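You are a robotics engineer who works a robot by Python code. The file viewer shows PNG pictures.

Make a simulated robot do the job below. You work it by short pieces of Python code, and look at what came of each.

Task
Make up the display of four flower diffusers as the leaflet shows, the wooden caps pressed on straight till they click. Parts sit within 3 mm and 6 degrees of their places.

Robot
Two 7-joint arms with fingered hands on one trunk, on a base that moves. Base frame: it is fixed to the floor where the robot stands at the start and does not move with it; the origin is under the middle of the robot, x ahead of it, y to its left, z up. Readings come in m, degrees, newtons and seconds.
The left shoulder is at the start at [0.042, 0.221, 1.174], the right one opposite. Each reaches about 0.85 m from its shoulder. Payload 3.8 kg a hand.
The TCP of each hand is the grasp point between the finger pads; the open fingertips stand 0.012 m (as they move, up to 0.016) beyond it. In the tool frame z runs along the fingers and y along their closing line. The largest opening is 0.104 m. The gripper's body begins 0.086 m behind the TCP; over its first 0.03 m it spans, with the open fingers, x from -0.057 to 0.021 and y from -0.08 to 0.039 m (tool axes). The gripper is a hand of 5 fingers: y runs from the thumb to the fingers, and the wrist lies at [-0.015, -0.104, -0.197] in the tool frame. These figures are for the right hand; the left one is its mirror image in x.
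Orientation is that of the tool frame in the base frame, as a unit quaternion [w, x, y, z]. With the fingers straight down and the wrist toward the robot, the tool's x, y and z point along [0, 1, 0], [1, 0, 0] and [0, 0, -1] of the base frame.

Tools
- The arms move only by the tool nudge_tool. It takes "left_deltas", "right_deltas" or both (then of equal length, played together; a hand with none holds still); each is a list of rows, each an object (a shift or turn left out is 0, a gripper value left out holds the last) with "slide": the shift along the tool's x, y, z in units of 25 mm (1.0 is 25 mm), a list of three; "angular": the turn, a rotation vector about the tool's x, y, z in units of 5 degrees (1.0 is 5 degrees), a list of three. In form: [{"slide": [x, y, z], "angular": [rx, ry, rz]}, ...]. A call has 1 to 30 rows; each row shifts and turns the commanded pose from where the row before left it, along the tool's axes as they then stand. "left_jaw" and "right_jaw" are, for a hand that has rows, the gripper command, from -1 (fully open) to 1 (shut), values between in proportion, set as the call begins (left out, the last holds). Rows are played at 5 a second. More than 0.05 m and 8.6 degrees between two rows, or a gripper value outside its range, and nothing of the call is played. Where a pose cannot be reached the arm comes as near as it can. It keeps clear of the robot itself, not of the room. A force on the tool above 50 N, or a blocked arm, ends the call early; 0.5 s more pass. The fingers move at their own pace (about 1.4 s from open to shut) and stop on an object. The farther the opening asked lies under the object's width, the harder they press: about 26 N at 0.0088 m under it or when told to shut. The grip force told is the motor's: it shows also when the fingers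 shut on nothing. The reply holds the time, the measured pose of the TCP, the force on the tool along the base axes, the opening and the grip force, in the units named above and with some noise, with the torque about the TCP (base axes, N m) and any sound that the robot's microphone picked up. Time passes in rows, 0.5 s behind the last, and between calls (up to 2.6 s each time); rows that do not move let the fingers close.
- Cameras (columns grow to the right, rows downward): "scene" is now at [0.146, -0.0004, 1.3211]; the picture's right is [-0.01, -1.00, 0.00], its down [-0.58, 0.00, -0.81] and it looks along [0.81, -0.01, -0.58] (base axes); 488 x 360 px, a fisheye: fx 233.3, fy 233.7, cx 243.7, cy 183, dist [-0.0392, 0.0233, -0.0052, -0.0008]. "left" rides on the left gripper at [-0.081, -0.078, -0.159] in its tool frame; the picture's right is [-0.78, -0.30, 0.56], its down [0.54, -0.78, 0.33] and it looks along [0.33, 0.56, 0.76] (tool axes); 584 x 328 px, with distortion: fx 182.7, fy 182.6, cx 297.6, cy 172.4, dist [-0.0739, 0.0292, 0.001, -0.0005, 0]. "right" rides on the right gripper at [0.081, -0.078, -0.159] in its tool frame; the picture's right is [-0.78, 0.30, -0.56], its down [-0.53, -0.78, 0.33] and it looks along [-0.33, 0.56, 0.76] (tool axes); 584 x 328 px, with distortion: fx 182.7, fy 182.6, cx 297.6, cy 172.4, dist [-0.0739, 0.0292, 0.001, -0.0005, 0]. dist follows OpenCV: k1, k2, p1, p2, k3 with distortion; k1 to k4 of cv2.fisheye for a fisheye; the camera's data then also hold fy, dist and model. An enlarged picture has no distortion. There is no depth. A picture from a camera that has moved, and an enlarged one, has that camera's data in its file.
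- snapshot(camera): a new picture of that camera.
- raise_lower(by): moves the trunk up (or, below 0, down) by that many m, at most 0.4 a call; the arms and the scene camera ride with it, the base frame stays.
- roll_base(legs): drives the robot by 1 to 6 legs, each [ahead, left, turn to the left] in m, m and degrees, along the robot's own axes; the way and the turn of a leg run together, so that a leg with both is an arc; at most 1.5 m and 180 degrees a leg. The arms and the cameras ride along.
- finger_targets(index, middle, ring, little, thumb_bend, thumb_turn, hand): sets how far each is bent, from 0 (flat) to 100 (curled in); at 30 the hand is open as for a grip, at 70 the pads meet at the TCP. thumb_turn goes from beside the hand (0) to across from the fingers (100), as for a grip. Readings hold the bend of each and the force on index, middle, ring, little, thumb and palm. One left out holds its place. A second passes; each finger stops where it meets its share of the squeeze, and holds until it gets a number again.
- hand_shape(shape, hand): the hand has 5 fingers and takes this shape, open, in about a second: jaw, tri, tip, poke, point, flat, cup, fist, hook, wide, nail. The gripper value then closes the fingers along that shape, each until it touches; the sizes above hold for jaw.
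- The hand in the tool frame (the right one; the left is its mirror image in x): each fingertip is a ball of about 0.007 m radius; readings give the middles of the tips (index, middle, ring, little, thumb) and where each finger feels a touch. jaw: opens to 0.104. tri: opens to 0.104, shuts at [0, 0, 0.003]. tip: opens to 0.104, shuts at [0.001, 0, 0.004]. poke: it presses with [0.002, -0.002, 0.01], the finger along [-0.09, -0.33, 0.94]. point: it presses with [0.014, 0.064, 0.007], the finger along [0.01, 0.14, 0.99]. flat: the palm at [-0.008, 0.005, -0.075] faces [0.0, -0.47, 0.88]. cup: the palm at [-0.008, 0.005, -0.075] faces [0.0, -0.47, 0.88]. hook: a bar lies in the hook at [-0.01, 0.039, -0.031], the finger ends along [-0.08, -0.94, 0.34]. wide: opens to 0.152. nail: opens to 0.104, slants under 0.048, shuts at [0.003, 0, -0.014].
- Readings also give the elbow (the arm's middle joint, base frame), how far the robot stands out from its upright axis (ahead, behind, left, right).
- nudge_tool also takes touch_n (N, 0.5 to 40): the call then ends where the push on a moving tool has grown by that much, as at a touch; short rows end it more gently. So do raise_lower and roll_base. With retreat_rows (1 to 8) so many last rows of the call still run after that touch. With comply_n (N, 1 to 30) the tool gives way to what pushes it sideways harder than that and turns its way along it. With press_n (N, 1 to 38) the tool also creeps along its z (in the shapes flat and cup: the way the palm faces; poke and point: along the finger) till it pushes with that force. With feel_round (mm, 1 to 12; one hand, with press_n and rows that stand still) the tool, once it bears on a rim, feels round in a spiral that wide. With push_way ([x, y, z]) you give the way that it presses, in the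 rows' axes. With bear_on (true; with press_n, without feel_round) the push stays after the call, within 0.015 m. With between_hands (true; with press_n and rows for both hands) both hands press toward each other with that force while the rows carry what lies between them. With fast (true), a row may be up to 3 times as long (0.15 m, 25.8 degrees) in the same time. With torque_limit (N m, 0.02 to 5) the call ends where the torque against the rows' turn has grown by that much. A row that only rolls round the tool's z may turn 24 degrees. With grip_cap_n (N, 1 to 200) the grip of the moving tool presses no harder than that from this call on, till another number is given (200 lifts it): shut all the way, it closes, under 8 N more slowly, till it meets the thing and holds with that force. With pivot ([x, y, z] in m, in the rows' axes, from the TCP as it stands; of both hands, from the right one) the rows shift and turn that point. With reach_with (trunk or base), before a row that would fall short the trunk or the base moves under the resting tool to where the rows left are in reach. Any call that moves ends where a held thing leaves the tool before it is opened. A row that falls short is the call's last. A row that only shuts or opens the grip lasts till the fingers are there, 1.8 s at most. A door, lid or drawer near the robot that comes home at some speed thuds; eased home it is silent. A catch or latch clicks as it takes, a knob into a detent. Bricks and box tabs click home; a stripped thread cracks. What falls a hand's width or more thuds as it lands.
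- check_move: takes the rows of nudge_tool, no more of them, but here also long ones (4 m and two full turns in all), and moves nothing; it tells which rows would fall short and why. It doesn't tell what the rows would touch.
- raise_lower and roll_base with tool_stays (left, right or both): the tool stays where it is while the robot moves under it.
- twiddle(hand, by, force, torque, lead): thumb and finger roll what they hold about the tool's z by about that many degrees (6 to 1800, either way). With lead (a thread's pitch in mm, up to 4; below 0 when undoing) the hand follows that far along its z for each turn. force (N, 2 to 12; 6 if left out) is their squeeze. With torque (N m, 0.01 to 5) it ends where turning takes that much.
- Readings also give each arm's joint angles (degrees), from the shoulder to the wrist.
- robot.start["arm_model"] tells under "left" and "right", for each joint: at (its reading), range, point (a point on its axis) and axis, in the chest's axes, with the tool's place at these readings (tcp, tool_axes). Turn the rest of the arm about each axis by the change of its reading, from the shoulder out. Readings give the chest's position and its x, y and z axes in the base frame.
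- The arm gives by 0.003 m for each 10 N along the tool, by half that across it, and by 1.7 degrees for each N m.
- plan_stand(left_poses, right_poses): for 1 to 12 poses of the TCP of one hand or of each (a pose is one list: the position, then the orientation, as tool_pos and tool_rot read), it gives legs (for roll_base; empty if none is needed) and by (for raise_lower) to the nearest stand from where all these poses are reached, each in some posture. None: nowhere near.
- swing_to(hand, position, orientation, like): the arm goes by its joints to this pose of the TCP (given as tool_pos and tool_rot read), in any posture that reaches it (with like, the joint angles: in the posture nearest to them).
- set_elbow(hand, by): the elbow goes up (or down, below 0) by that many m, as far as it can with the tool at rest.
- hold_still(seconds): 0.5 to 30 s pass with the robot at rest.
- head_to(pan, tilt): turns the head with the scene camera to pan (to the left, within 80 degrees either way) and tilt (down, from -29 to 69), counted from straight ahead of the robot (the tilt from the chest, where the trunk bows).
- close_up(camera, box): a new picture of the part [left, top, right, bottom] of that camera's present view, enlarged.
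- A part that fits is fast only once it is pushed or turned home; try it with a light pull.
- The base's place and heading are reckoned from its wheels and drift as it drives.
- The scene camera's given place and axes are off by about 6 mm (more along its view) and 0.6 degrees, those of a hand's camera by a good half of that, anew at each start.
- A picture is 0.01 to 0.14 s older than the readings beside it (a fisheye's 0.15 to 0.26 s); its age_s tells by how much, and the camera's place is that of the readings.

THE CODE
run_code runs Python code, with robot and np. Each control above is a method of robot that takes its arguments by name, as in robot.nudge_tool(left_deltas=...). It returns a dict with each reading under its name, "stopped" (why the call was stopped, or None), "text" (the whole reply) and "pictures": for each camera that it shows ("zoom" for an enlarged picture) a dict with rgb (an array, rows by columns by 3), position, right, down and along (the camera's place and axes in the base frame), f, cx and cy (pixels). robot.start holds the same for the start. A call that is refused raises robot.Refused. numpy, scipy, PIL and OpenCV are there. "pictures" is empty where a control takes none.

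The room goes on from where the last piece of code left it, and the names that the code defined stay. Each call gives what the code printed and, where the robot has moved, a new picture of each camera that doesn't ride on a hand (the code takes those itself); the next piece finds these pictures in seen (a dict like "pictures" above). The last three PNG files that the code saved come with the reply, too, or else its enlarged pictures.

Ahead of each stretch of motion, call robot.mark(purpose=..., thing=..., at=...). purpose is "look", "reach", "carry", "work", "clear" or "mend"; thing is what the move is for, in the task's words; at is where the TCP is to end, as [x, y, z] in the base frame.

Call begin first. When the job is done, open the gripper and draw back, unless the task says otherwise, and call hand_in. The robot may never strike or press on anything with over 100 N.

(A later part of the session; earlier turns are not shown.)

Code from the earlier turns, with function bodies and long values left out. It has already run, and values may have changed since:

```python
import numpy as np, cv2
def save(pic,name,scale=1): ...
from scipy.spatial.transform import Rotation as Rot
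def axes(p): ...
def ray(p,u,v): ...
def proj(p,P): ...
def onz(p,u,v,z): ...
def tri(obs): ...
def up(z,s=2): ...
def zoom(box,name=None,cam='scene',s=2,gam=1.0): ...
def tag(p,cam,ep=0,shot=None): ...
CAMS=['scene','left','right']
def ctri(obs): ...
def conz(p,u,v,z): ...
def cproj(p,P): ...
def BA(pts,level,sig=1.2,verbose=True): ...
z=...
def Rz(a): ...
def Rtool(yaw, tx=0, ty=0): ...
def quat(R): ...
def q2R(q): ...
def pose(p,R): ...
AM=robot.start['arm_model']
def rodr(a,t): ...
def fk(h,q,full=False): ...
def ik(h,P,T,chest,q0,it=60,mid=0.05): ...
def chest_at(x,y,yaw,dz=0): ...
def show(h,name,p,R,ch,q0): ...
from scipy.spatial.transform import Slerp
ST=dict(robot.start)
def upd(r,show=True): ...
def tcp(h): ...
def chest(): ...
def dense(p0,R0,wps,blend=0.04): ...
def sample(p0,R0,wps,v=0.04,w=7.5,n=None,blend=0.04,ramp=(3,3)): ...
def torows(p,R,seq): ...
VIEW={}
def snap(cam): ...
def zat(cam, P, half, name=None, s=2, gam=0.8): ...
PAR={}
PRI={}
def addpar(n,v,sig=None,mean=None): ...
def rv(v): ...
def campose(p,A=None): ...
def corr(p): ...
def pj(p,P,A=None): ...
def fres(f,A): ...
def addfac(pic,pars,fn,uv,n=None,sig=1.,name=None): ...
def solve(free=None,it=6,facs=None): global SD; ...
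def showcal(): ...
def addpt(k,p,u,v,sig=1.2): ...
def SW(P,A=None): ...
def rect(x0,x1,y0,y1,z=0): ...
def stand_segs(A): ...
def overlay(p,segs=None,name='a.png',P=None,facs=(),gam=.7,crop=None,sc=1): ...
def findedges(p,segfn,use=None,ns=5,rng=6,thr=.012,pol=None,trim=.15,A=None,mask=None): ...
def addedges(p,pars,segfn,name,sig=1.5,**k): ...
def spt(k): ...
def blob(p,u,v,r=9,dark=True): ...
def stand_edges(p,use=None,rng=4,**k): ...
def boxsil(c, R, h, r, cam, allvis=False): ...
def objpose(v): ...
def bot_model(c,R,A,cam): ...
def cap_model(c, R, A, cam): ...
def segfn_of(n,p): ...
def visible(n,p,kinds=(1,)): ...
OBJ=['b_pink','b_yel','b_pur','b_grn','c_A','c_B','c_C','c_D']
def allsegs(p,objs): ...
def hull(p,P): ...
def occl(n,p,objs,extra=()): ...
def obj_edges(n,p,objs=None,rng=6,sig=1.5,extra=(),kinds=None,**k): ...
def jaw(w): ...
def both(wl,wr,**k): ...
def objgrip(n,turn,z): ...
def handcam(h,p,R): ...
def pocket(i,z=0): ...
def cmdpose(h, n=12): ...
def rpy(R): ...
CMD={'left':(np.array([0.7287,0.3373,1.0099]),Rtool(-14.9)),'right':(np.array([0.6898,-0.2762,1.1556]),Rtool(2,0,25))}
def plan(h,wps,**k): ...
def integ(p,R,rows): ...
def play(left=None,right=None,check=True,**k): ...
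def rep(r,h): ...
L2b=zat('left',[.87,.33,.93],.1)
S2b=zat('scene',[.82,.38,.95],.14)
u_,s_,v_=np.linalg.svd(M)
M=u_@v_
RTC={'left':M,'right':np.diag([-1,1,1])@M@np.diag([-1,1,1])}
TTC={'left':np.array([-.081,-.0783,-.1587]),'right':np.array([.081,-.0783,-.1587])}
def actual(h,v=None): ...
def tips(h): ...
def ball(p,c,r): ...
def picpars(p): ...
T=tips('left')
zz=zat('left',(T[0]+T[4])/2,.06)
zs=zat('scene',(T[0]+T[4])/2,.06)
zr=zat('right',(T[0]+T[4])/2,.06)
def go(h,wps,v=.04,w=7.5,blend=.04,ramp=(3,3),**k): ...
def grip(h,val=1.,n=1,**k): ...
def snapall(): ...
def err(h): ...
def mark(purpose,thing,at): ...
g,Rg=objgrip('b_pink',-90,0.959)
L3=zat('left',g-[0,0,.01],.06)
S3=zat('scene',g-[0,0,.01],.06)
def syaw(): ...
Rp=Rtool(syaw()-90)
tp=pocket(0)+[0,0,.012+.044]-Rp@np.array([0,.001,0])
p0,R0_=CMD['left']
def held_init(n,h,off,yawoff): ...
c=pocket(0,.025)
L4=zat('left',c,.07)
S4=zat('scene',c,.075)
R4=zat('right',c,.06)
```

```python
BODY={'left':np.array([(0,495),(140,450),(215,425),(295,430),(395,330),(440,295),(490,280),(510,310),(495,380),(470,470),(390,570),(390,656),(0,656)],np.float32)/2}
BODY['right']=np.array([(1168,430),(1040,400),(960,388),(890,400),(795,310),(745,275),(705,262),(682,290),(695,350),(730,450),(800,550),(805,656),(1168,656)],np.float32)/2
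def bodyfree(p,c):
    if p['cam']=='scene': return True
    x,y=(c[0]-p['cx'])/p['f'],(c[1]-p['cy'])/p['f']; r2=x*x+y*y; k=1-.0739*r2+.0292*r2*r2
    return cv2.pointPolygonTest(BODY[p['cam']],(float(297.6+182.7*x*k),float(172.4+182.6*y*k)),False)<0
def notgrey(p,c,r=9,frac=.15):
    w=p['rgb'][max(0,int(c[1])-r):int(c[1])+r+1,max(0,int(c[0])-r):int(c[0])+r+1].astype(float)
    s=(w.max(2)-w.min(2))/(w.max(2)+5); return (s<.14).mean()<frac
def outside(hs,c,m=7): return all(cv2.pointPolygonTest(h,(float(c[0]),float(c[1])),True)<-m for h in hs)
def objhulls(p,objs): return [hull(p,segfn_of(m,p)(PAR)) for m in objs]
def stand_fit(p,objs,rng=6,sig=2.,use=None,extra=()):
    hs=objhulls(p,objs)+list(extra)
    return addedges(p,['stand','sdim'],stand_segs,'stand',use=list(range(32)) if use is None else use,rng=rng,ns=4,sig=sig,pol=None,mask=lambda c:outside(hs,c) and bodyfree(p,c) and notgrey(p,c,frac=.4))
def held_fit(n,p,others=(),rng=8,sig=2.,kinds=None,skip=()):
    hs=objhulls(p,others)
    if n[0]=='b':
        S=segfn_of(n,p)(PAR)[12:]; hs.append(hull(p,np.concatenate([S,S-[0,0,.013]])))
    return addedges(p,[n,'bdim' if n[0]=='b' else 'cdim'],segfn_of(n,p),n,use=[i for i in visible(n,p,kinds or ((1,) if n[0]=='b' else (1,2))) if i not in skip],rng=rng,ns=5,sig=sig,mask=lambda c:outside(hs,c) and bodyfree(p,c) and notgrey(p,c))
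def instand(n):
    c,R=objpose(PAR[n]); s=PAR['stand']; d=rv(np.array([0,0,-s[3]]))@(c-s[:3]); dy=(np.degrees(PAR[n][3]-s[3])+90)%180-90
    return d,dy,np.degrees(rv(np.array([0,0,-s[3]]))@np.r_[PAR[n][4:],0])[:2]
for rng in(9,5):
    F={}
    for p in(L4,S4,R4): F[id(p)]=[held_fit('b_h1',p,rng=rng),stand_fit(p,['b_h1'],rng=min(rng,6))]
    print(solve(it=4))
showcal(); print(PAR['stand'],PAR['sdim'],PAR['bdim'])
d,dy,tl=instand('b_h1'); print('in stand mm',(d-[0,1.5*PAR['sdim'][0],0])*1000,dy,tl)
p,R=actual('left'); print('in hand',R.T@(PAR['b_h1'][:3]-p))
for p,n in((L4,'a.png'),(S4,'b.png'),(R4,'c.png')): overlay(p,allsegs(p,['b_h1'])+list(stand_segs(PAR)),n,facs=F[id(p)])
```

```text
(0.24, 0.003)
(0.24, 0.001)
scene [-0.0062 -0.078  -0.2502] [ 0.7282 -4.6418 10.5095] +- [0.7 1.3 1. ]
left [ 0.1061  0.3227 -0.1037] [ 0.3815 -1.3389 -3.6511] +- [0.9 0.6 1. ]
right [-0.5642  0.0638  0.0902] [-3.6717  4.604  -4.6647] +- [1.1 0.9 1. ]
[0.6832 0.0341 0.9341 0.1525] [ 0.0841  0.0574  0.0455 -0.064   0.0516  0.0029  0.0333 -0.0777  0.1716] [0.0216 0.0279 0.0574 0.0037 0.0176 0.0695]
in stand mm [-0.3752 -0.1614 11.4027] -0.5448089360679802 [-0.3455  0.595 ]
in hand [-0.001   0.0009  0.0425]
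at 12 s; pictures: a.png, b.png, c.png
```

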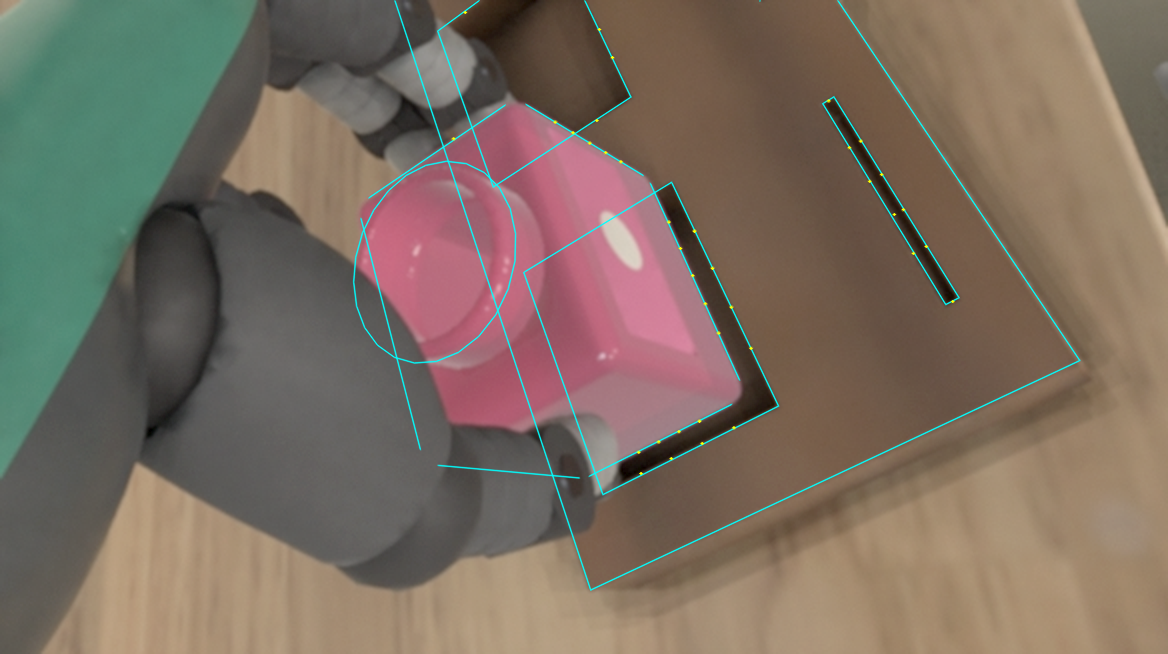

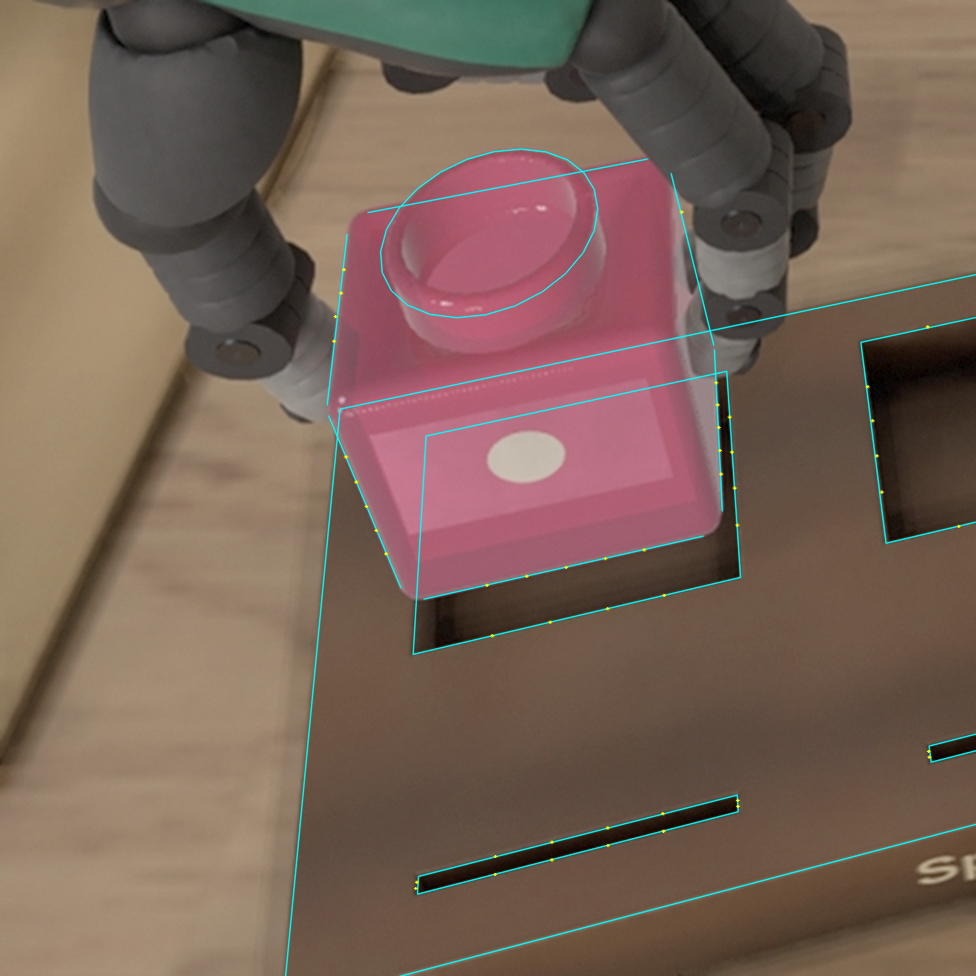

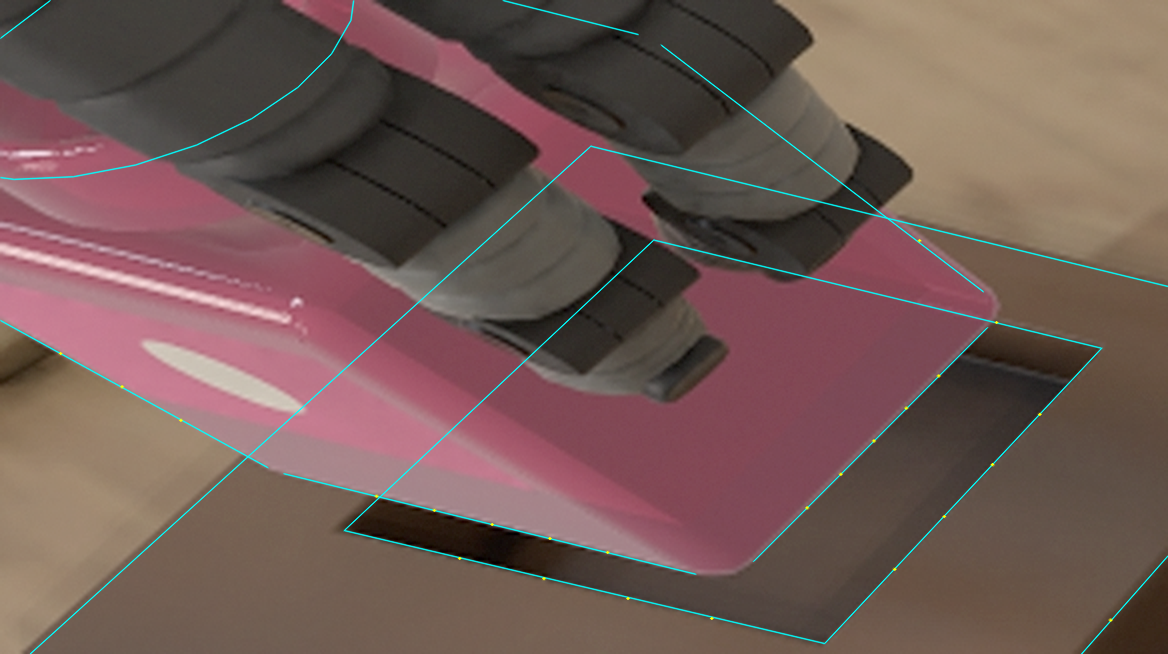

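```python
def onplane(p,u,v,P0,n):
    o,d=ray(corr(p),u,v); return o+d*((P0-o)@n)/(d@n)
ex=rv(np.array([0,0,PAR['stand'][3]]))[:,0]; ey=np.cross([0,0,1],ex)
fl=onplane(R4,1015,369,SW([PAR['sdim'][2]/2,0,0]),ex); depth=PAR['stand'][2]-fl[2]; print('depth',depth)
def aim(n,h,target,yaw,level=True):
    # command that puts the held thing n (as last measured) at target with that yaw
    c,Ro=objpose(PAR[n]); dy=(yaw-np.degrees(PAR[n][3])+90)%180-90
    D=Rz(dy)@(rv(np.r_[PAR[n][4:],0]).T if level else np.eye(3)); p,R=CMD[h]
    return np.array(target)+D@(p-c),D@R
def down_rows(h,P,R,steps,first=2):
    # the correction runs in the first rows; steps are the drops of each row
    p0,R0_=CMD[h]; sl=Slerp([0,1],Rot.from_matrix([R0_,R])); seq=[];z=p0[2]
    for i,s in enumerate(steps):
        t=min(1,(i+1)/first); z-=s; xy=p0+(P-p0)*t; seq.append((np.array([xy[0],xy[1],z]),sl(t).as_matrix()))
    return torows(p0,R0_,seq)
assert 0.008<depth<0.022
P,R=aim('b_h1','left',pocket(0,-depth),syaw()); drop=CMD['left'][0][2]-P[2]; print(P,rpy(R),drop)
def steps_for(drop,over=.003,big=.005,small=.0012,slow=.003):
    n=int(np.ceil((drop-slow)/big)); return [(drop-slow)/n]*n+[small]*int(np.ceil((slow+over)/small))
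mark('carry','pink bottle',P)
r=play(left=down_rows('left',P,R,steps_for(drop)),touch_n=3)
snapall(); print(actual('left')[0],P)
```

```text
depth 0.015644998490052298
[0.6653 0.1596 0.9631] [  0.59   0.35 -80.74] 0.027026598413506298
t 14.9 stopped: stopped in row 10 (left hand): the force on the tool changed by as much as was asked; the commanded pose now lies on the row's line, as far along as the tool got | left [0.6665 0.1602 0.9633] [  0.36   0.2  -81.05] F [0.3, -0.2, -1.1] T [-0.03, -0.01, 0.03] w 0.0488 g 16.2 ff [8.4, 7.7, 0.1, 0.1, 15.9, 0.1] q [-37 122  36 124 126 -36 -38] elbow [0.47 0.51 1.28] chest z 1.1766
   left_touch : [[-0.0091, 0.0281, 0.0036], [0.0095, 0.0282, 0.0045], None, None, [-0.0008, -0.0277, 0.0025]]
   stopped in row 10 (left hand) : the force on the tool changed by as much as was asked; the commanded pose now lies on the row's line, as far along as the tool got
   cmd [0.6651 0.1594 0.9635] [  0.58   0.31 -80.79]
[0.6645 0.1594 0.9616] [0.6653 0.1596 0.9631]
at 15 s; pictures: scene
```

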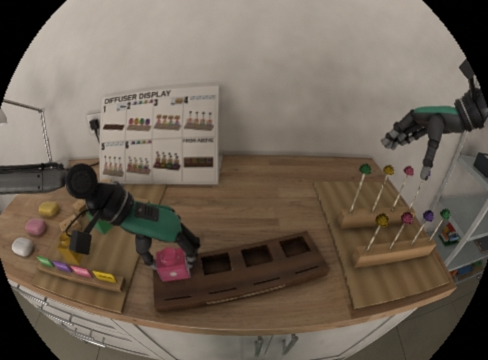

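```python
DEPTH=0.015
def placed(n,i):
    addpar(n,list(pocket(i,-DEPTH))+[PAR['stand'][3],0,0],[.002,.002,.001,.05,1e-5,1e-5])
placed('b_1',0)
STILL=[{'slide':[0,0,0]}]
g,Rg=objgrip('b_yel',-180,PAR['b_yel'][2]+.0445); g=g+[.0006,.0003,0]; print(g,rpy(Rg))
p0,R0_=CMD['left']
rows=STILL+plan('left',[(p0+[0,0,.075],R0_,.035),(g+[0,0,.08],Rg,.035),(g,Rg)])
mark('clear','pink bottle',p0+[0,0,.06]); mark('reach','yellow bottle',g)
play(left=rows,left_jaw=jaw(.070))
snapall(); print(actual('left')[0],rpy(actual('left')[1]),g)
L5=zat('left',g-[0,0,.01],.06); S5=zat('scene',pocket(0,.02),.07)
overlay(L5,allsegs(L5,['b_yel']),'a.png'); overlay(S5,allsegs(S5,['b_1'])+list(stand_segs(PAR)),'b.png');
```

```text
[0.706  0.4291 0.9592] [  0.     0.   -93.18]
t 19.1 stopped: None | left [0.707  0.4291 0.9584] [ -0.     0.11 -93.09] F [0.3, -0.4, 0.1] T [-0.01, -0.01, -0.01] w 0.0715 g 0.0 ff [0.0, 0.0, 0.1, 0.0, 0.0, 0.0] q [-32  98  31  90 134 -79 -89] elbow [0.4  0.56 1.2 ] chest z 1.1767
   cmd [0.706  0.4291 0.9592] [  0.     0.   -93.18]
[0.7044 0.4304 0.9579] [ -0.14   0.26 -93.11] [0.706  0.4291 0.9592]
at 19 s; pictures: scene, a.png, b.png
```

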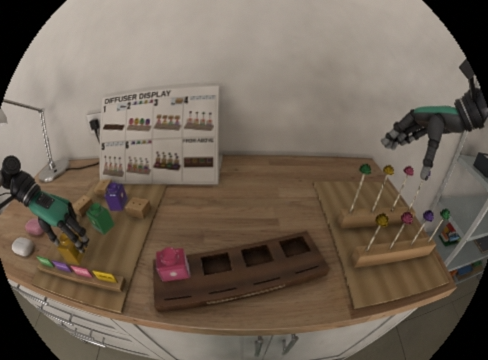

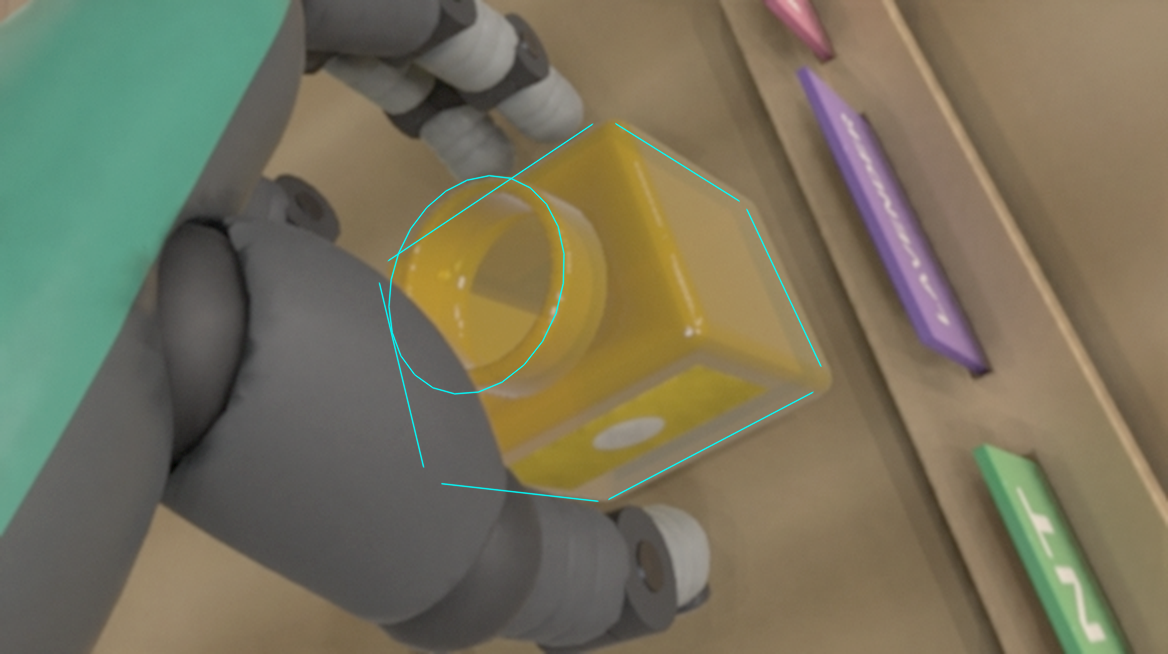

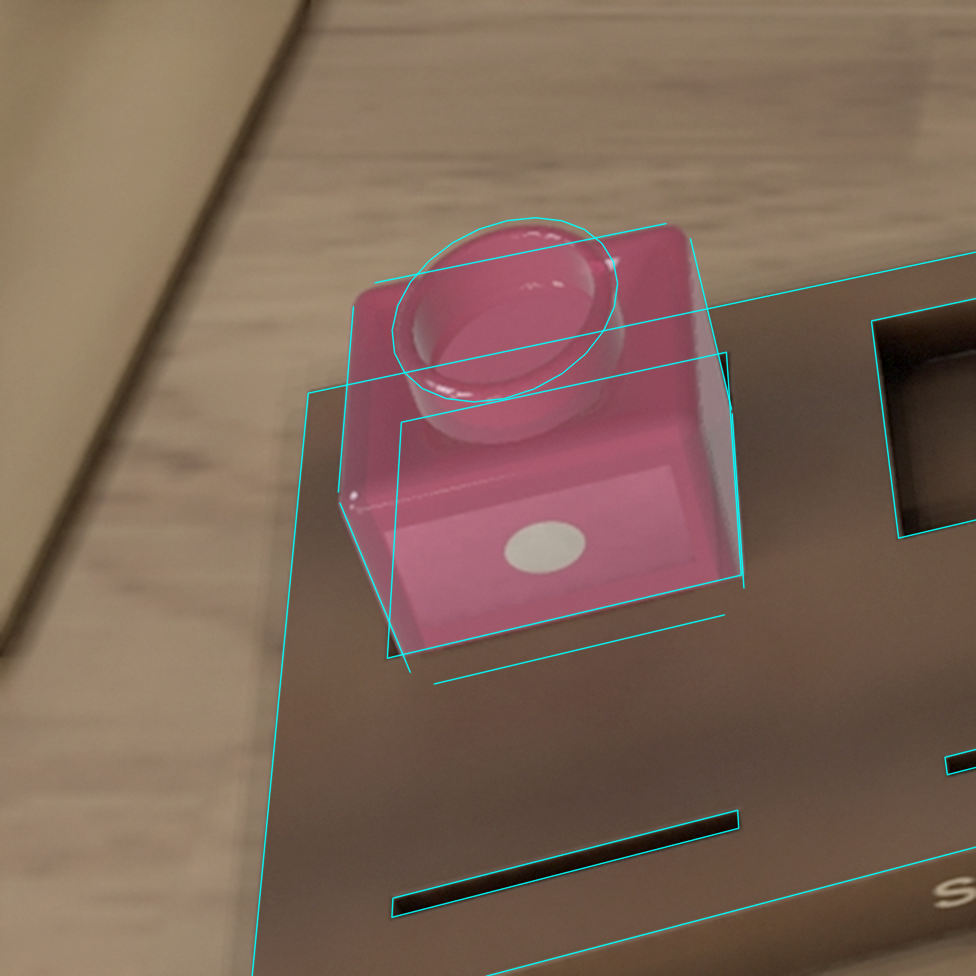

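```python
Rp=Rtool(syaw()); tp=pocket(1)+[0,0,.012+.0445]
p0,R0_=CMD['left']
rows=plan('left',[(p0+[0,0,.095],R0_,.04),(np.array([.69,.17,1.065]),Rtool(-25),.06),(tp+[0,0,.06],Rp,.025),(tp,Rp)])
print(len(rows),robot.check_move(left_deltas=rows)['text'][:400])
def hover_fit(n,c,others,hw=(.07,.075,.06),cams=('left','scene','right'),show=True,rngs=(10,5),**k):
    Z=[zat(cm,c,w) for cm,w in zip(cams,hw)]
    shots=[picpars(p)[1] for p in Z]
    for rng in rngs:
        F=[[held_fit(n,p,[o for o in others if np.linalg.norm(PAR[o][:2]-campose(p)[0][:2])<np.linalg.norm(PAR[n][:2]-campose(p)[0][:2])-.02],rng=rng,**k),stand_fit(p,[n]+others,rng=min(rng,6))] for p in Z]
        q=solve(free=[n]+shots,it=4)
    print(q,[[0 if f is None else len(f['uv']) for f in ff] for ff in F],'sd',SD[n][:3]*1000,np.degrees(SD[n][3:]))
    for s in shots: print(s,np.degrees(PAR[s][:3]),PAR[s][3:]*1000)
    if show:
        for p,f,nm in zip(Z,F,('a.png','b.png','c.png')): overlay(p,allsegs(p,[n])+list(stand_segs(PAR)),nm,facs=f)
    return Z
def report(n,i,h='left'):
    d,dy,tl=instand(n); print('in stand mm',(d-[0,(1.5-i)*PAR['sdim'][0],0])*1000,'yaw',round(dy,2),'tilt',tl)
    if h: p,R=actual(h); print('in hand',R.T@(PAR[n][:3]-p))
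```

```text
19 every row is in reach
left fingertips at the last pose, as now bent (base frame): [[0.72, 0.073, 0.987], [0.717, 0.091, 0.987], [0.667, 0.099, 1.046], [0.664, 0.11, 1.053], [0.635, 0.069, 0.988]]
at 19 s; pictures: scene
```

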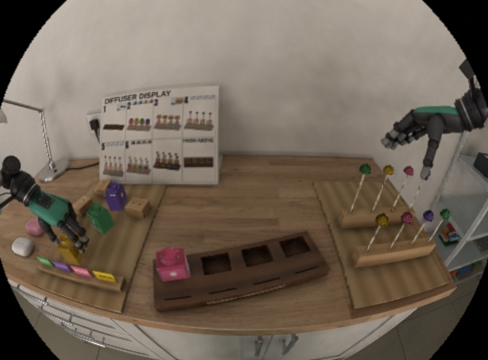

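```python
grip('left',1.,grip_cap_n=16)
assert 0.033<ST['left_width']<0.046
OBJ.remove('b_yel')
mark('carry','yellow bottle',tp-[0,0,.027])
play(left=rows)
snapall(); print(actual('left')[0],rpy(actual('left')[1]),tp)
held_init('b_h2','left',[-.001,.001,.043],0)
Z=hover_fit('b_h2',pocket(1,.025),['b_1']); report('b_h2',1)
```

```text
t 21.2 stopped: None | left [0.7069 0.4292 0.9584] [ -0.     0.11 -93.09] F [0.0, -0.5, -0.1] T [-0.03, 0.02, -0.01] w 0.0377 g 16.0 ff [7.7, 7.7, 0.0, 0.1, 15.7, 0.1] q [-32  98  31  91 134 -79 -89] elbow [0.4  0.56 1.2 ] chest z 1.1766
   left_mean force : [0.13, -0.14, 0.17]
   left_touch : [[-0.0092, 0.0198, 0.0037], [0.0098, 0.02, 0.0031], None, None, [-0.0004, -0.0248, 0.0027]]
   right_mean force : [0.17, 0.16, 0.12]
   cmd [0.706  0.4291 0.9592] [  0.     0.   -93.18]
t 26.1 stopped: None | left [0.6776 0.0756 0.9915] [-0.24  0.1   8.6 ] F [0.2, 0.1, -1.1] T [0.0, -0.01, -0.03] w 0.0366 g 15.8 ff [7.6, 7.7, 0.1, 0.0, 15.2, 0.0] q [-60 146  73 128  67 -87 110] elbow [0.58 0.4  1.26] chest z 1.1744
   left_touch : [[-0.009, 0.0201, 0.0036], [0.0081, 0.0195, 0.0031], None, None, [-0.0013, -0.0233, 0.0033]]
   cmd [0.6768 0.0757 0.9906] [0.   0.   8.74]
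[0.6759 0.0756 0.9865] [-0.22  0.2   8.63] [0.6768 0.0757 0.9906]
(0.6, 0.0) [[5, 33], [19, 28], [12, 11]] sd [0.3001 0.2547 0.2802] [0.3641 0.3398 0.5138]
('shot', 'left', '26.1') [-0.0191  0.0363  0.0233] [-0.3327 -0.129   0.1901]
('shot', 'scene', '26.1') [0.0164 0.0088 0.0148] [-0.0429  0.0575  0.0262]
('shot', 'right', '26.1') [-0.0495  0.0441  0.0304] [-0.145  -0.1139 -0.0972]
in stand mm [-0.311  -3.1791 11.6305] yaw -1.2 tilt [-2.2913 -2.327 ]
in hand [-0.0031  0.0008  0.0408]
at 26 s; pictures: scene, a.png, b.png, c.png
```

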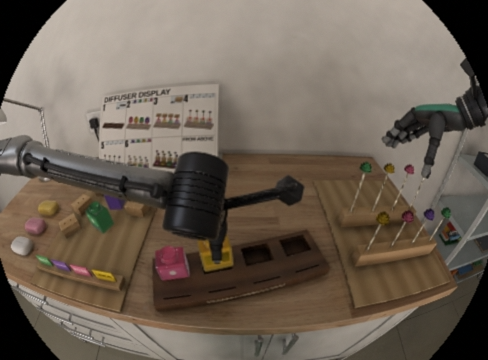

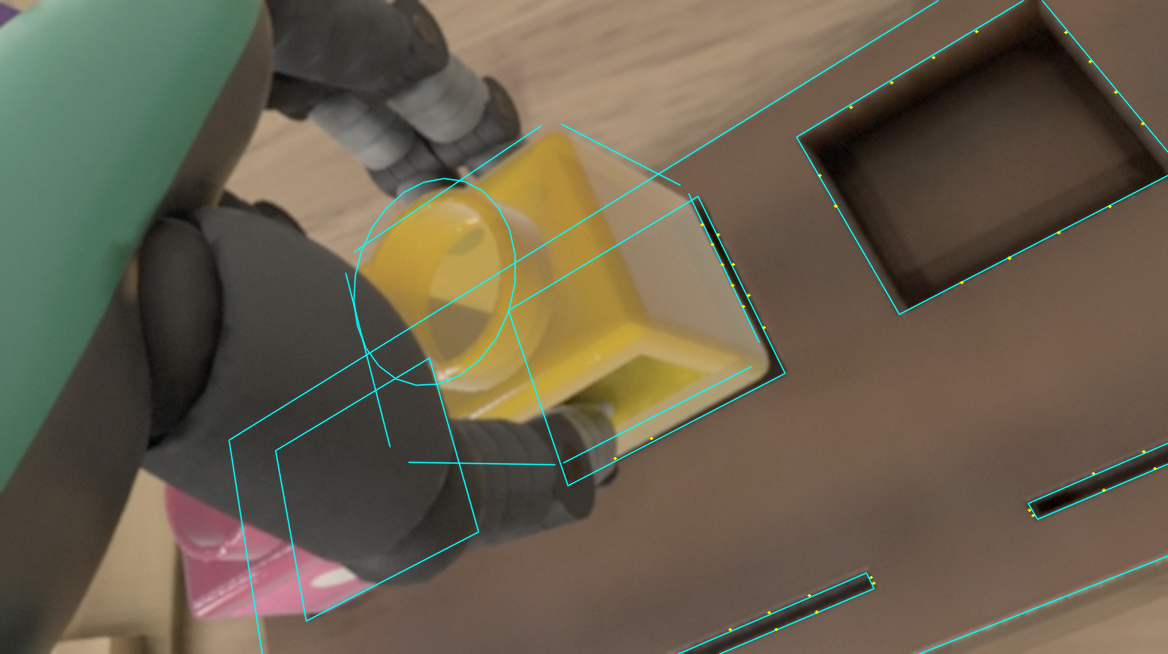

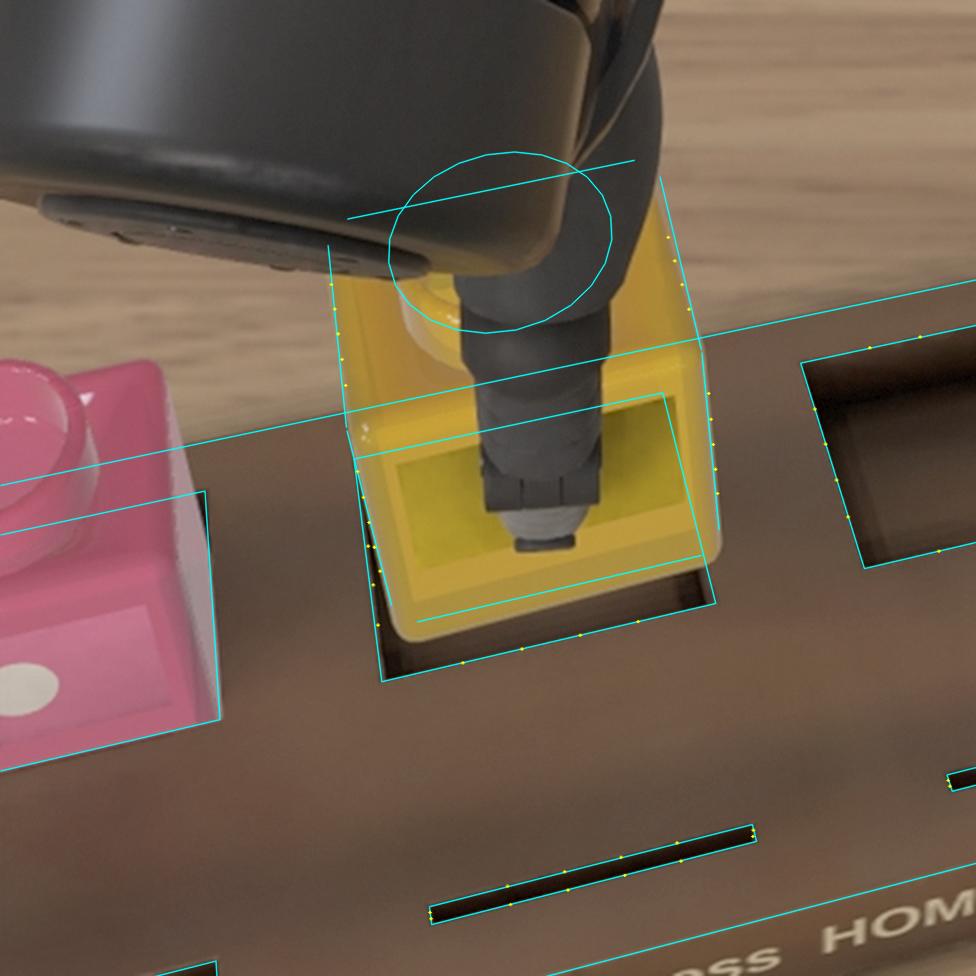

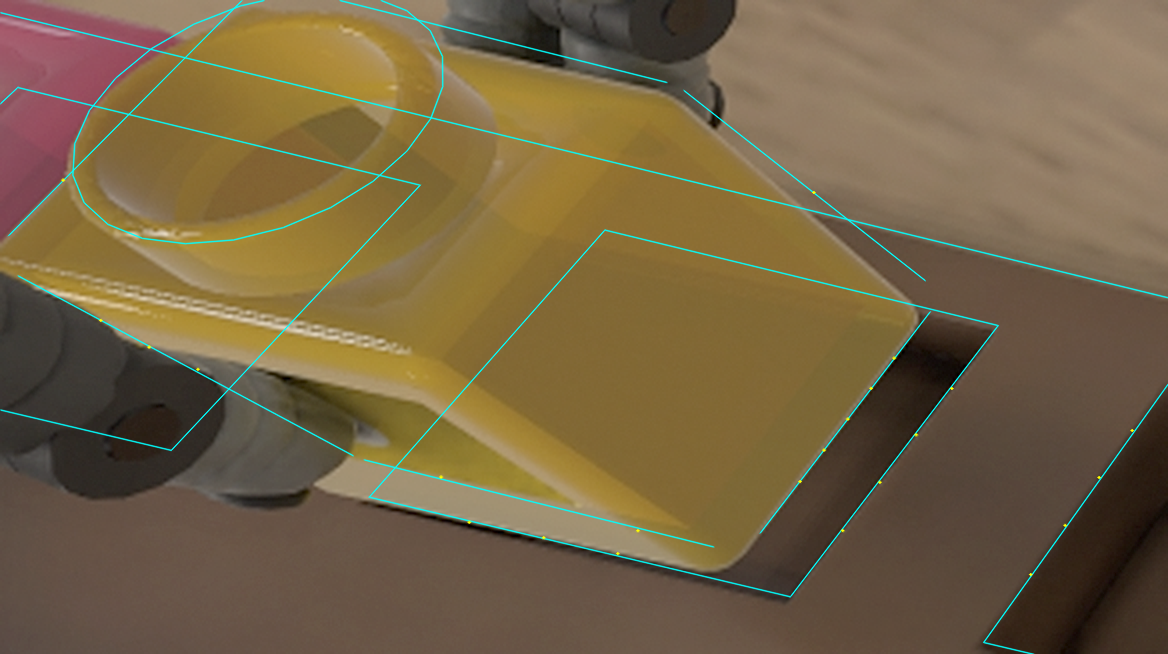

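```python
def held_fit(n,p,others=(),rng=8,sig=2.,kinds=None,skip=(),pol=False):
    hs=objhulls(p,others); S=segfn_of(n,p)(PAR)
    if n[0]=='b': hs.append(hull(p,np.concatenate([S[12:],S[12:]-[0,0,.013]])))
    cen=pj(p,S[:12].reshape(-1,3).mean(0))[0]
    def polf(i):
        a,b=pj(p,S[i]); e=b-a; nn=np.array([-e[1],e[0]]); return (1 if nn@(cen-a)>0 else -1)*pol
    return addedges(p,[n,'bdim' if n[0]=='b' else 'cdim'],segfn_of(n,p),n,use=[i for i in visible(n,p,kinds or ((1,) if n[0]=='b' else (1,2))) if i not in skip],rng=rng,ns=5,sig=sig,pol=polf if pol else None,mask=lambda c:outside(hs,c) and bodyfree(p,c) and notgrey(p,c))
def refit(n,Z,others,rngs=(22,12,5),show=True,**k):
    shots=[picpars(p)[1] for p in Z]
    for rng in rngs:
        F=[[held_fit(n,p,[o for o in others if np.linalg.norm(PAR[o][:2]-campose(p)[0][:2])<np.linalg.norm(PAR[n][:2]-campose(p)[0][:2])-.02],rng=rng,**k),stand_fit(p,[n]+others,rng=min(rng,6))] for p in Z]
        q=solve(free=[n]+shots,it=5)
    print(q,[[0 if f is None else len(f['uv']) for f in ff] for ff in F],'sd',SD[n][:3]*1000,np.degrees(SD[n][3:]))
    for s in shots: print(s,np.degrees(PAR[s][:3]),PAR[s][3:]*1000)
    if show:
        for p,f,nm in zip(Z,F,('a.png','b.png','c.png')): overlay(p,allsegs(p,[n])+list(stand_segs(PAR)),nm,facs=f)
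def hover_fit(n,c,others,hw=(.07,.075,.07),cams=('left','scene','right'),**k):
    Z=[zat(cm,c,w) for cm,w in zip(cams,hw)]; refit(n,Z,others,**k); return Z
held_init('b_h2','left',[-.002,-.001,.043],0)
refit('b_h2',Z,['b_1']); report('b_h2',1)
```

```text
(0.48, 0.0) [[14, 31], [25, 28], [19, 10]] sd [0.1582 0.2218 0.2289] [0.3257 0.31   0.2707]
('shot', 'left', '26.1') [-0.0059  0.0293  0.0115] [-0.2841 -0.081   0.2608]
('shot', 'scene', '26.1') [0.012  0.0113 0.0127] [-0.0652  0.0371  0.0361]
('shot', 'right', '26.1') [-0.0379 -0.0156 -0.0235] [ 0.0683 -0.0895 -0.0774]
in stand mm [-3.9766 -2.7506 11.0038] yaw 0.87 tilt [-2.1804  1.089 ]
in hand [-0.0027 -0.0029  0.0414]
at 26 s; pictures: a.png, b.png, c.png
```

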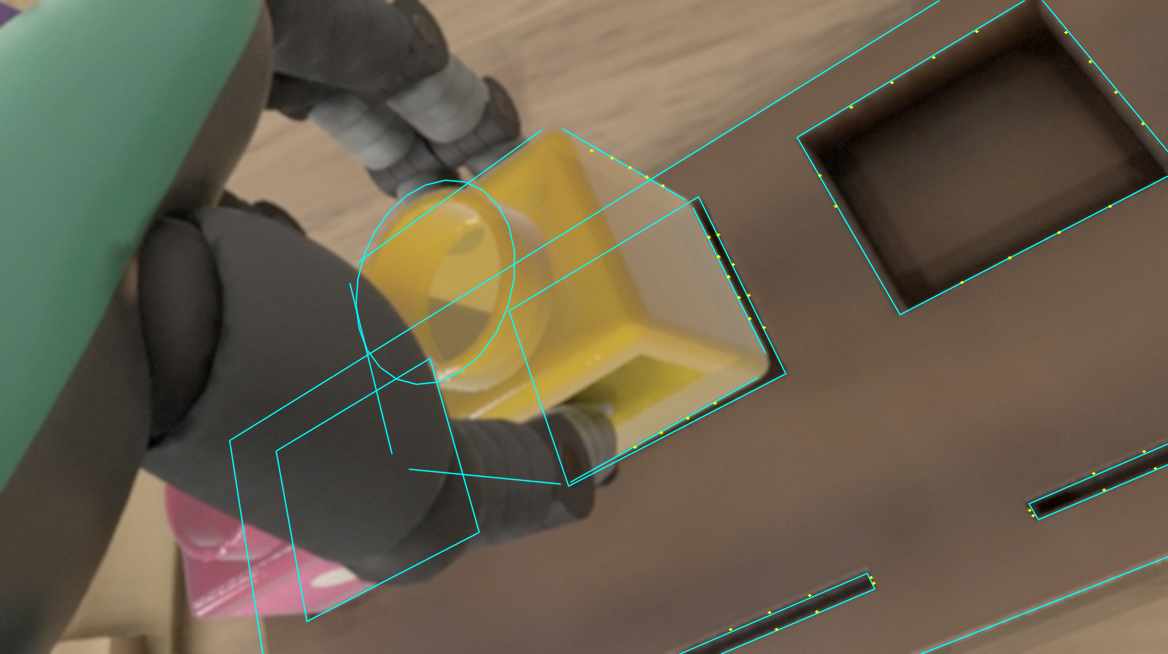

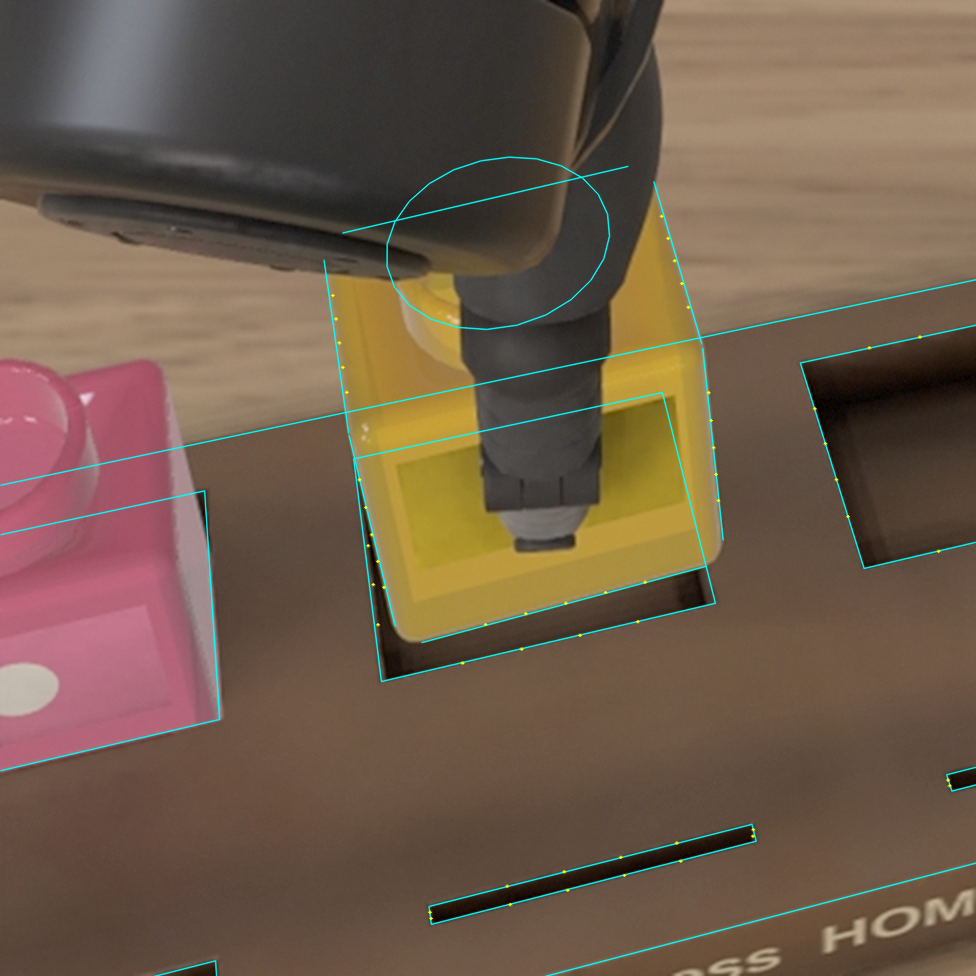

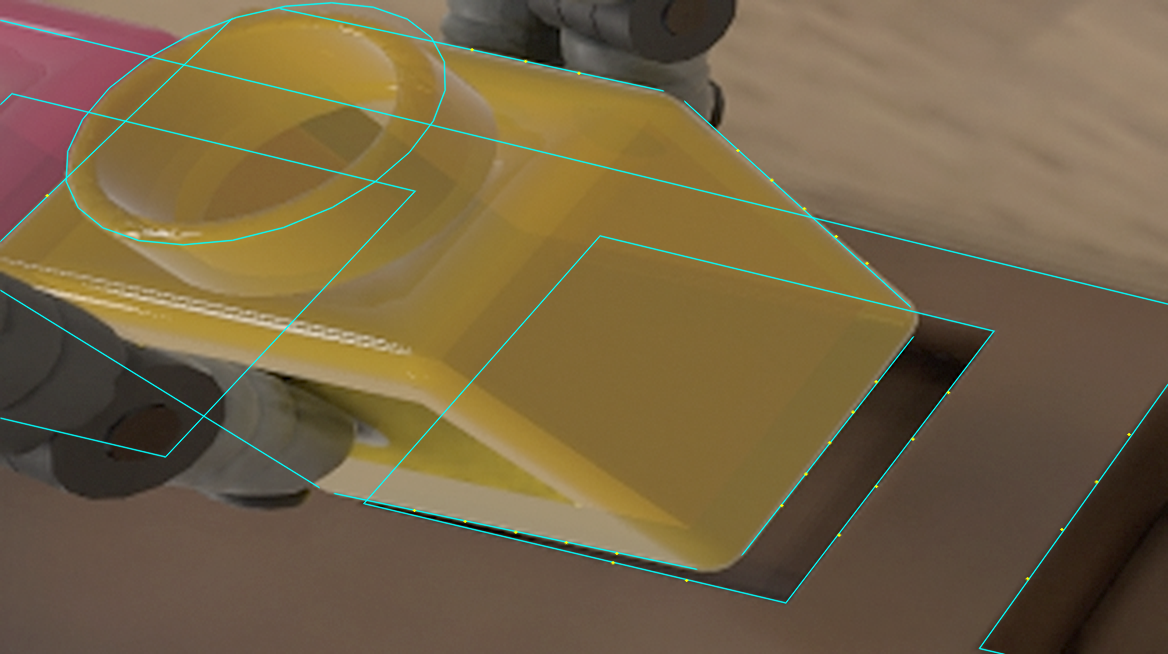

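```python
print(solve(it=3)); report('b_h2',1); showcal(); print(PAR['stand'])
def down_rows(h,P,R,steps,first=2):
    p0,R0_=CMD[h]; sl=Slerp([0,1],Rot.from_matrix([R0_,R])); seq=[];z=p0[2]
    for i,s in enumerate(steps):
        t=min(1,(i+1)/first); z-=s; xy=p0+(P-p0)*t; seq.append((np.array([xy[0],xy[1],z]),sl(t).as_matrix()))
    return torows(p0,R0_,seq)
P,R=aim('b_h2','left',pocket(1,-DEPTH),syaw()); drop=CMD['left'][0][2]-P[2]; print(P,rpy(R),drop)
mark('carry','yellow bottle',P)
r=play(left=down_rows('left',P,R,[.002,.002]+steps_for(drop-.004,over=.004,big=.004)),touch_n=3)
snapall(); print(actual('left')[0],P)
placed('b_2',1); z=zat('scene',pocket(1,.02),.07); overlay(z,allsegs(z,['b_2'])+list(stand_segs(PAR)),'a.png');
```

```text
(0.27, 0.001)
in stand mm [-3.8518 -2.689  11.0395] yaw 0.82 tilt [-2.0807  0.8599]
in hand [-0.0025 -0.0026  0.0413]
scene [-0.0102 -0.1439 -0.2548] [ 1.048  -4.8909 10.4408] +- [0.5 0.9 0.8]
left [ 0.0196  0.2896 -0.1068] [ 0.0873 -1.7003 -4.4865] +- [0.6 0.5 0.9]
right [-0.5156  0.0504  0.0756] [-3.4846  4.5966 -4.5929] +- [0.7 0.7 0.9]
[0.6834 0.0342 0.9342 0.1531]
[0.6798 0.0771 0.9647] [ 2.08 -0.86  7.9 ] 0.025926121520724932
left hand would fall short: row 7 (row 7: joint 1, 2 at its end (1 is at the shoulder); short by 0.005 m and 0.0 degrees; another posture of the arm reaches the last pose; with reach_with the robot looks for a place from which the rows are in reach)
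left fingertips at the last pose, as now bent (base frame): [[0.705, 0.072, 0.957], [0.703, 0.09, 0.958], [0.672, 0.099, 1.027], [0.669, 0.111, 1.033], [0.652, 0.073, 0.957]]
Traceback (most recent call last):
  File "code39", line 10, in <module>
    r=play(left=down_rows('left',P,R,[.002,.002]+steps_for(drop-.004,over=.004,big=.004)),touch_n=3)
  File "code28", line 15, in play
    if 'every row is in reach' not in c['text']: print(c['text'][:600]); raise RuntimeError('out of reach')
                                                                         ^^^^^^^^^^^^^^^^^^^^^^^^^^^^^^^^^^
RuntimeError: out of reach
at 26 s; pictures: scene
```

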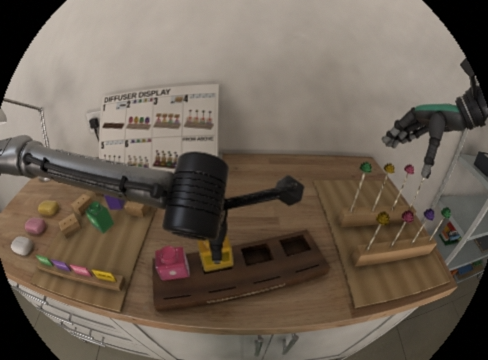

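```python
def selfmotion(h,P,T,ch,q0,step=4,n=60):
    cp,cR=ch; Pc=cR.T@(np.array(P)-cp); Tc=cR.T@T; out=[]
    def fix(q):
        for k in range(25):
            p,R,ax,pp=fk(h,q,True); e=np.r_[Pc-p,0.3*Rot.from_matrix(Tc@R.T).as_rotvec()]; J=np.r_[np.cross(ax,p-pp).T,0.3*ax.T]
            q=q+np.degrees(np.linalg.pinv(J,1e-4)@e)
            if np.abs(e).max()<1e-5: break
        return q,J,cR@pp[3]+cp
    q0,J,el=fix(np.array(q0,float)); rg=AM[h]['rg']
    for sg in(-1,1):
        q=q0.copy(); nv=None; seq=[]
        for i in range(n):
            q,J,el=fix(q); v=np.linalg.svd(J)[2][-1]
            v=v*(sg*np.sign(v[0]) if nv is None else np.sign(v@nv)); nv=v
            seq.append((q.copy(),el,np.minimum(q-rg[:,0],rg[:,1]-q).min())); q=q+v*step
        out=seq[::-1] if sg<0 else out+seq[1:]
    return out
qL=ST['left_joint angles']; print(qL,ST['left_elbow'],fk('left',qL)[0]@chest()[1].T+chest()[0],actual('left')[0])
for q,el,m in selfmotion('left',P-[0,0,.004],R,chest(),qL,n=12)[::1]: print(np.round(q).astype(int),np.round(el,3),round(m,1))
```

```text
[-60.3, 146.5, 73.0, 127.7, 67.4, -86.7, 110.1] [0.576, 0.3955, 1.2617] [0.6771 0.0749 0.9906] [0.6759 0.0756 0.9865]
[ -90  145   93  127   49 -103  100] [0.589 0.399 1.144] -23.5
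[ -87  145   91  127   50 -102  101] [0.589 0.399 1.153] -21.1
[ -85  145   89  127   52 -101  102] [0.59  0.399 1.163] -18.6
[-82 145  87 127  53 -99 103] [0.59  0.399 1.173] -16.2
[-80 145  84 127  54 -98 104] [0.59  0.398 1.183] -13.7
[-77 146  82 127  56 -96 106] [0.59  0.397 1.193] -11.2
[-75 146  80 127  57 -95 107] [0.589 0.396 1.203] -8.8
[-72 146  78 127  58 -93 108] [0.588 0.394 1.213] -6.3
[-70 147  76 127  59 -91 109] [0.587 0.392 1.223] -3.9
[-67 147  74 127  61 -90 110] [0.586 0.39  1.233] -1.4
[-65 148  71 127  62 -88 111] [0.585 0.388 1.243] -1.0
[-63 149  69 127  63 -86 111] [0.583 0.385 1.253] -1.7
[-60 150  67 127  64 -85 112] [0.58  0.381 1.263] -2.6
[-58 150  65 127  65 -83 113] [0.578 0.378 1.274] -3.5
[-56 151  63 127  66 -81 114] [0.575 0.374 1.283] -4.4
[-53 153  61 127  68 -79 115] [0.572 0.37  1.293] -5.5
[-51 154  59 127  69 -77 116] [0.569 0.365 1.303] -6.7
[-49 155  58 127  70 -75 116] [0.565 0.36  1.313] -7.9
[-47 156  56 127  71 -73 117] [0.561 0.354 1.322] -9.2
[-44 158  54 127  72 -71 118] [0.556 0.349 1.332] -10.6
[-42 159  52 127  73 -69 119] [0.551 0.342 1.341] -12.1
[-40 161  51 127  75 -67 119] [0.546 0.336 1.35 ] -13.6
[-38 162  49 127  76 -64 120] [0.541 0.329 1.358] -15.3
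at 26 s; pictures: none, as the robot has not moved
```

```python
mark('carry','yellow bottle',P)
r=upd(robot.raise_lower(by=-0.04,tool_stays='both')); rep(r,'left'); rep(r,'right'); print(ST['chest position'],ST['chest axes'],ST['trunk travel left (down, up)'])
pa,Ra=actual('left'); inh=(Ra.T@(PAR['b_h2'][:3]-pa),Ra.T@objpose(PAR['b_h2'])[1])
for h in('left','right'): CMD[h]=cmdpose(h); print(h,CMD[h][0],rpy(CMD[h][1]))
snapall(); print(actual('left')[0],rpy(actual('left')[1]))
def from_hand(n,h,inh,sig=(.003,.003,.003,.04,.03,.03)):
    p,R=actual(h); Ro=R@inh[1]; zz=Ro[:,2]; ax=np.cross([0,0,1],zz); t=ax/max(np.linalg.norm(ax),1e-9)*np.arccos(np.clip(zz[2],-1,1)); Y=rv(t).T@Ro
    addpar(n,list(p+R@inh[0])+[np.arctan2(Y[1,0],Y[0,0]),t[0],t[1]],sig)
def inhand(n,h): pa,Ra=actual(h); c,R=objpose(PAR[n]); return Ra.T@(c-pa),Ra.T@R
from_hand('b_h2b','left',inh)
Z=hover_fit('b_h2b',pocket(1,.025),['b_1'],rngs=(10,5)); report('b_h2b',1)
```

```text
t 27.5 stopped: None | left [0.6752 0.0747 0.9907] [-0.24  0.1   8.6 ] F [0.0, 0.6, -0.7] T [-0.01, -0.02, 0.01] w 0.036 g 16.0 ff [6.9, 8.9, 0.0, 0.0, 15.8, 0.0] q [-56 145  79 129  72 -91 108] elbow [0.58 0.4  1.23] chest z 1.1378
   left_touch : [[-0.009, 0.0198, 0.0043], [0.0092, 0.0198, 0.003], None, None, [-0.0005, -0.024, 0.0023]]
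t 27.5 stopped: None | right [ 0.6886 -0.2774  1.1569] [24.91 -0.16  1.87] F [-0.2, -0.3, 0.9] T [0.0, 0.05, 0.01] w 0.1035 g 0.1 ff [0.1, 0.0, 0.0, 0.0, 0.0, 0.0] q [  81   78  -36  106  -76   83 -150] elbow [ 0.33 -0.45  1.13] chest z 1.1378
   left_touch : [[-0.009, 0.0198, 0.0043], [0.0092, 0.0198, 0.003], None, None, [-0.0005, -0.024, 0.0023]]
[0.2685, 0.0679, 1.1378] [[0.9821, -0.1036, -0.1571], [0.1049, 0.9945, 0.0001], [0.1562, -0.0166, 0.9876]] [-0.209, 0.247]
left [0.6775 0.0751 0.9901] [-0.02 -0.03  8.68]
right [ 0.6893 -0.2762  1.1565] [24.86 -0.06  1.82]
[0.6741 0.0759 0.9886] [-0.28  0.09  8.71]
(0.37, 0.0) [[16, 30], [25, 26], [19, 9]] sd [0.1708 0.2188 0.2458] [0.3259 0.2902 0.2894]
('shot', 'left', '27.5') [-0.0417 -0.0606 -0.0233] [ 0.4004 -0.2732 -0.0098]
('shot', 'scene', '27.5') [0.021  0.0029 0.0111] [ 0.0518  0.0649 -0.0341]
('shot', 'right', '27.5') [ 0.0532 -0.047  -0.0287] [0.1558 0.1123 0.0915]
in stand mm [-4.8755 -1.5161 11.7836] yaw -0.29 tilt [-1.2391  1.1977]
in hand [-0.0019 -0.0019  0.0426]
at 27 s; pictures: scene, a.png, b.png, c.png
```

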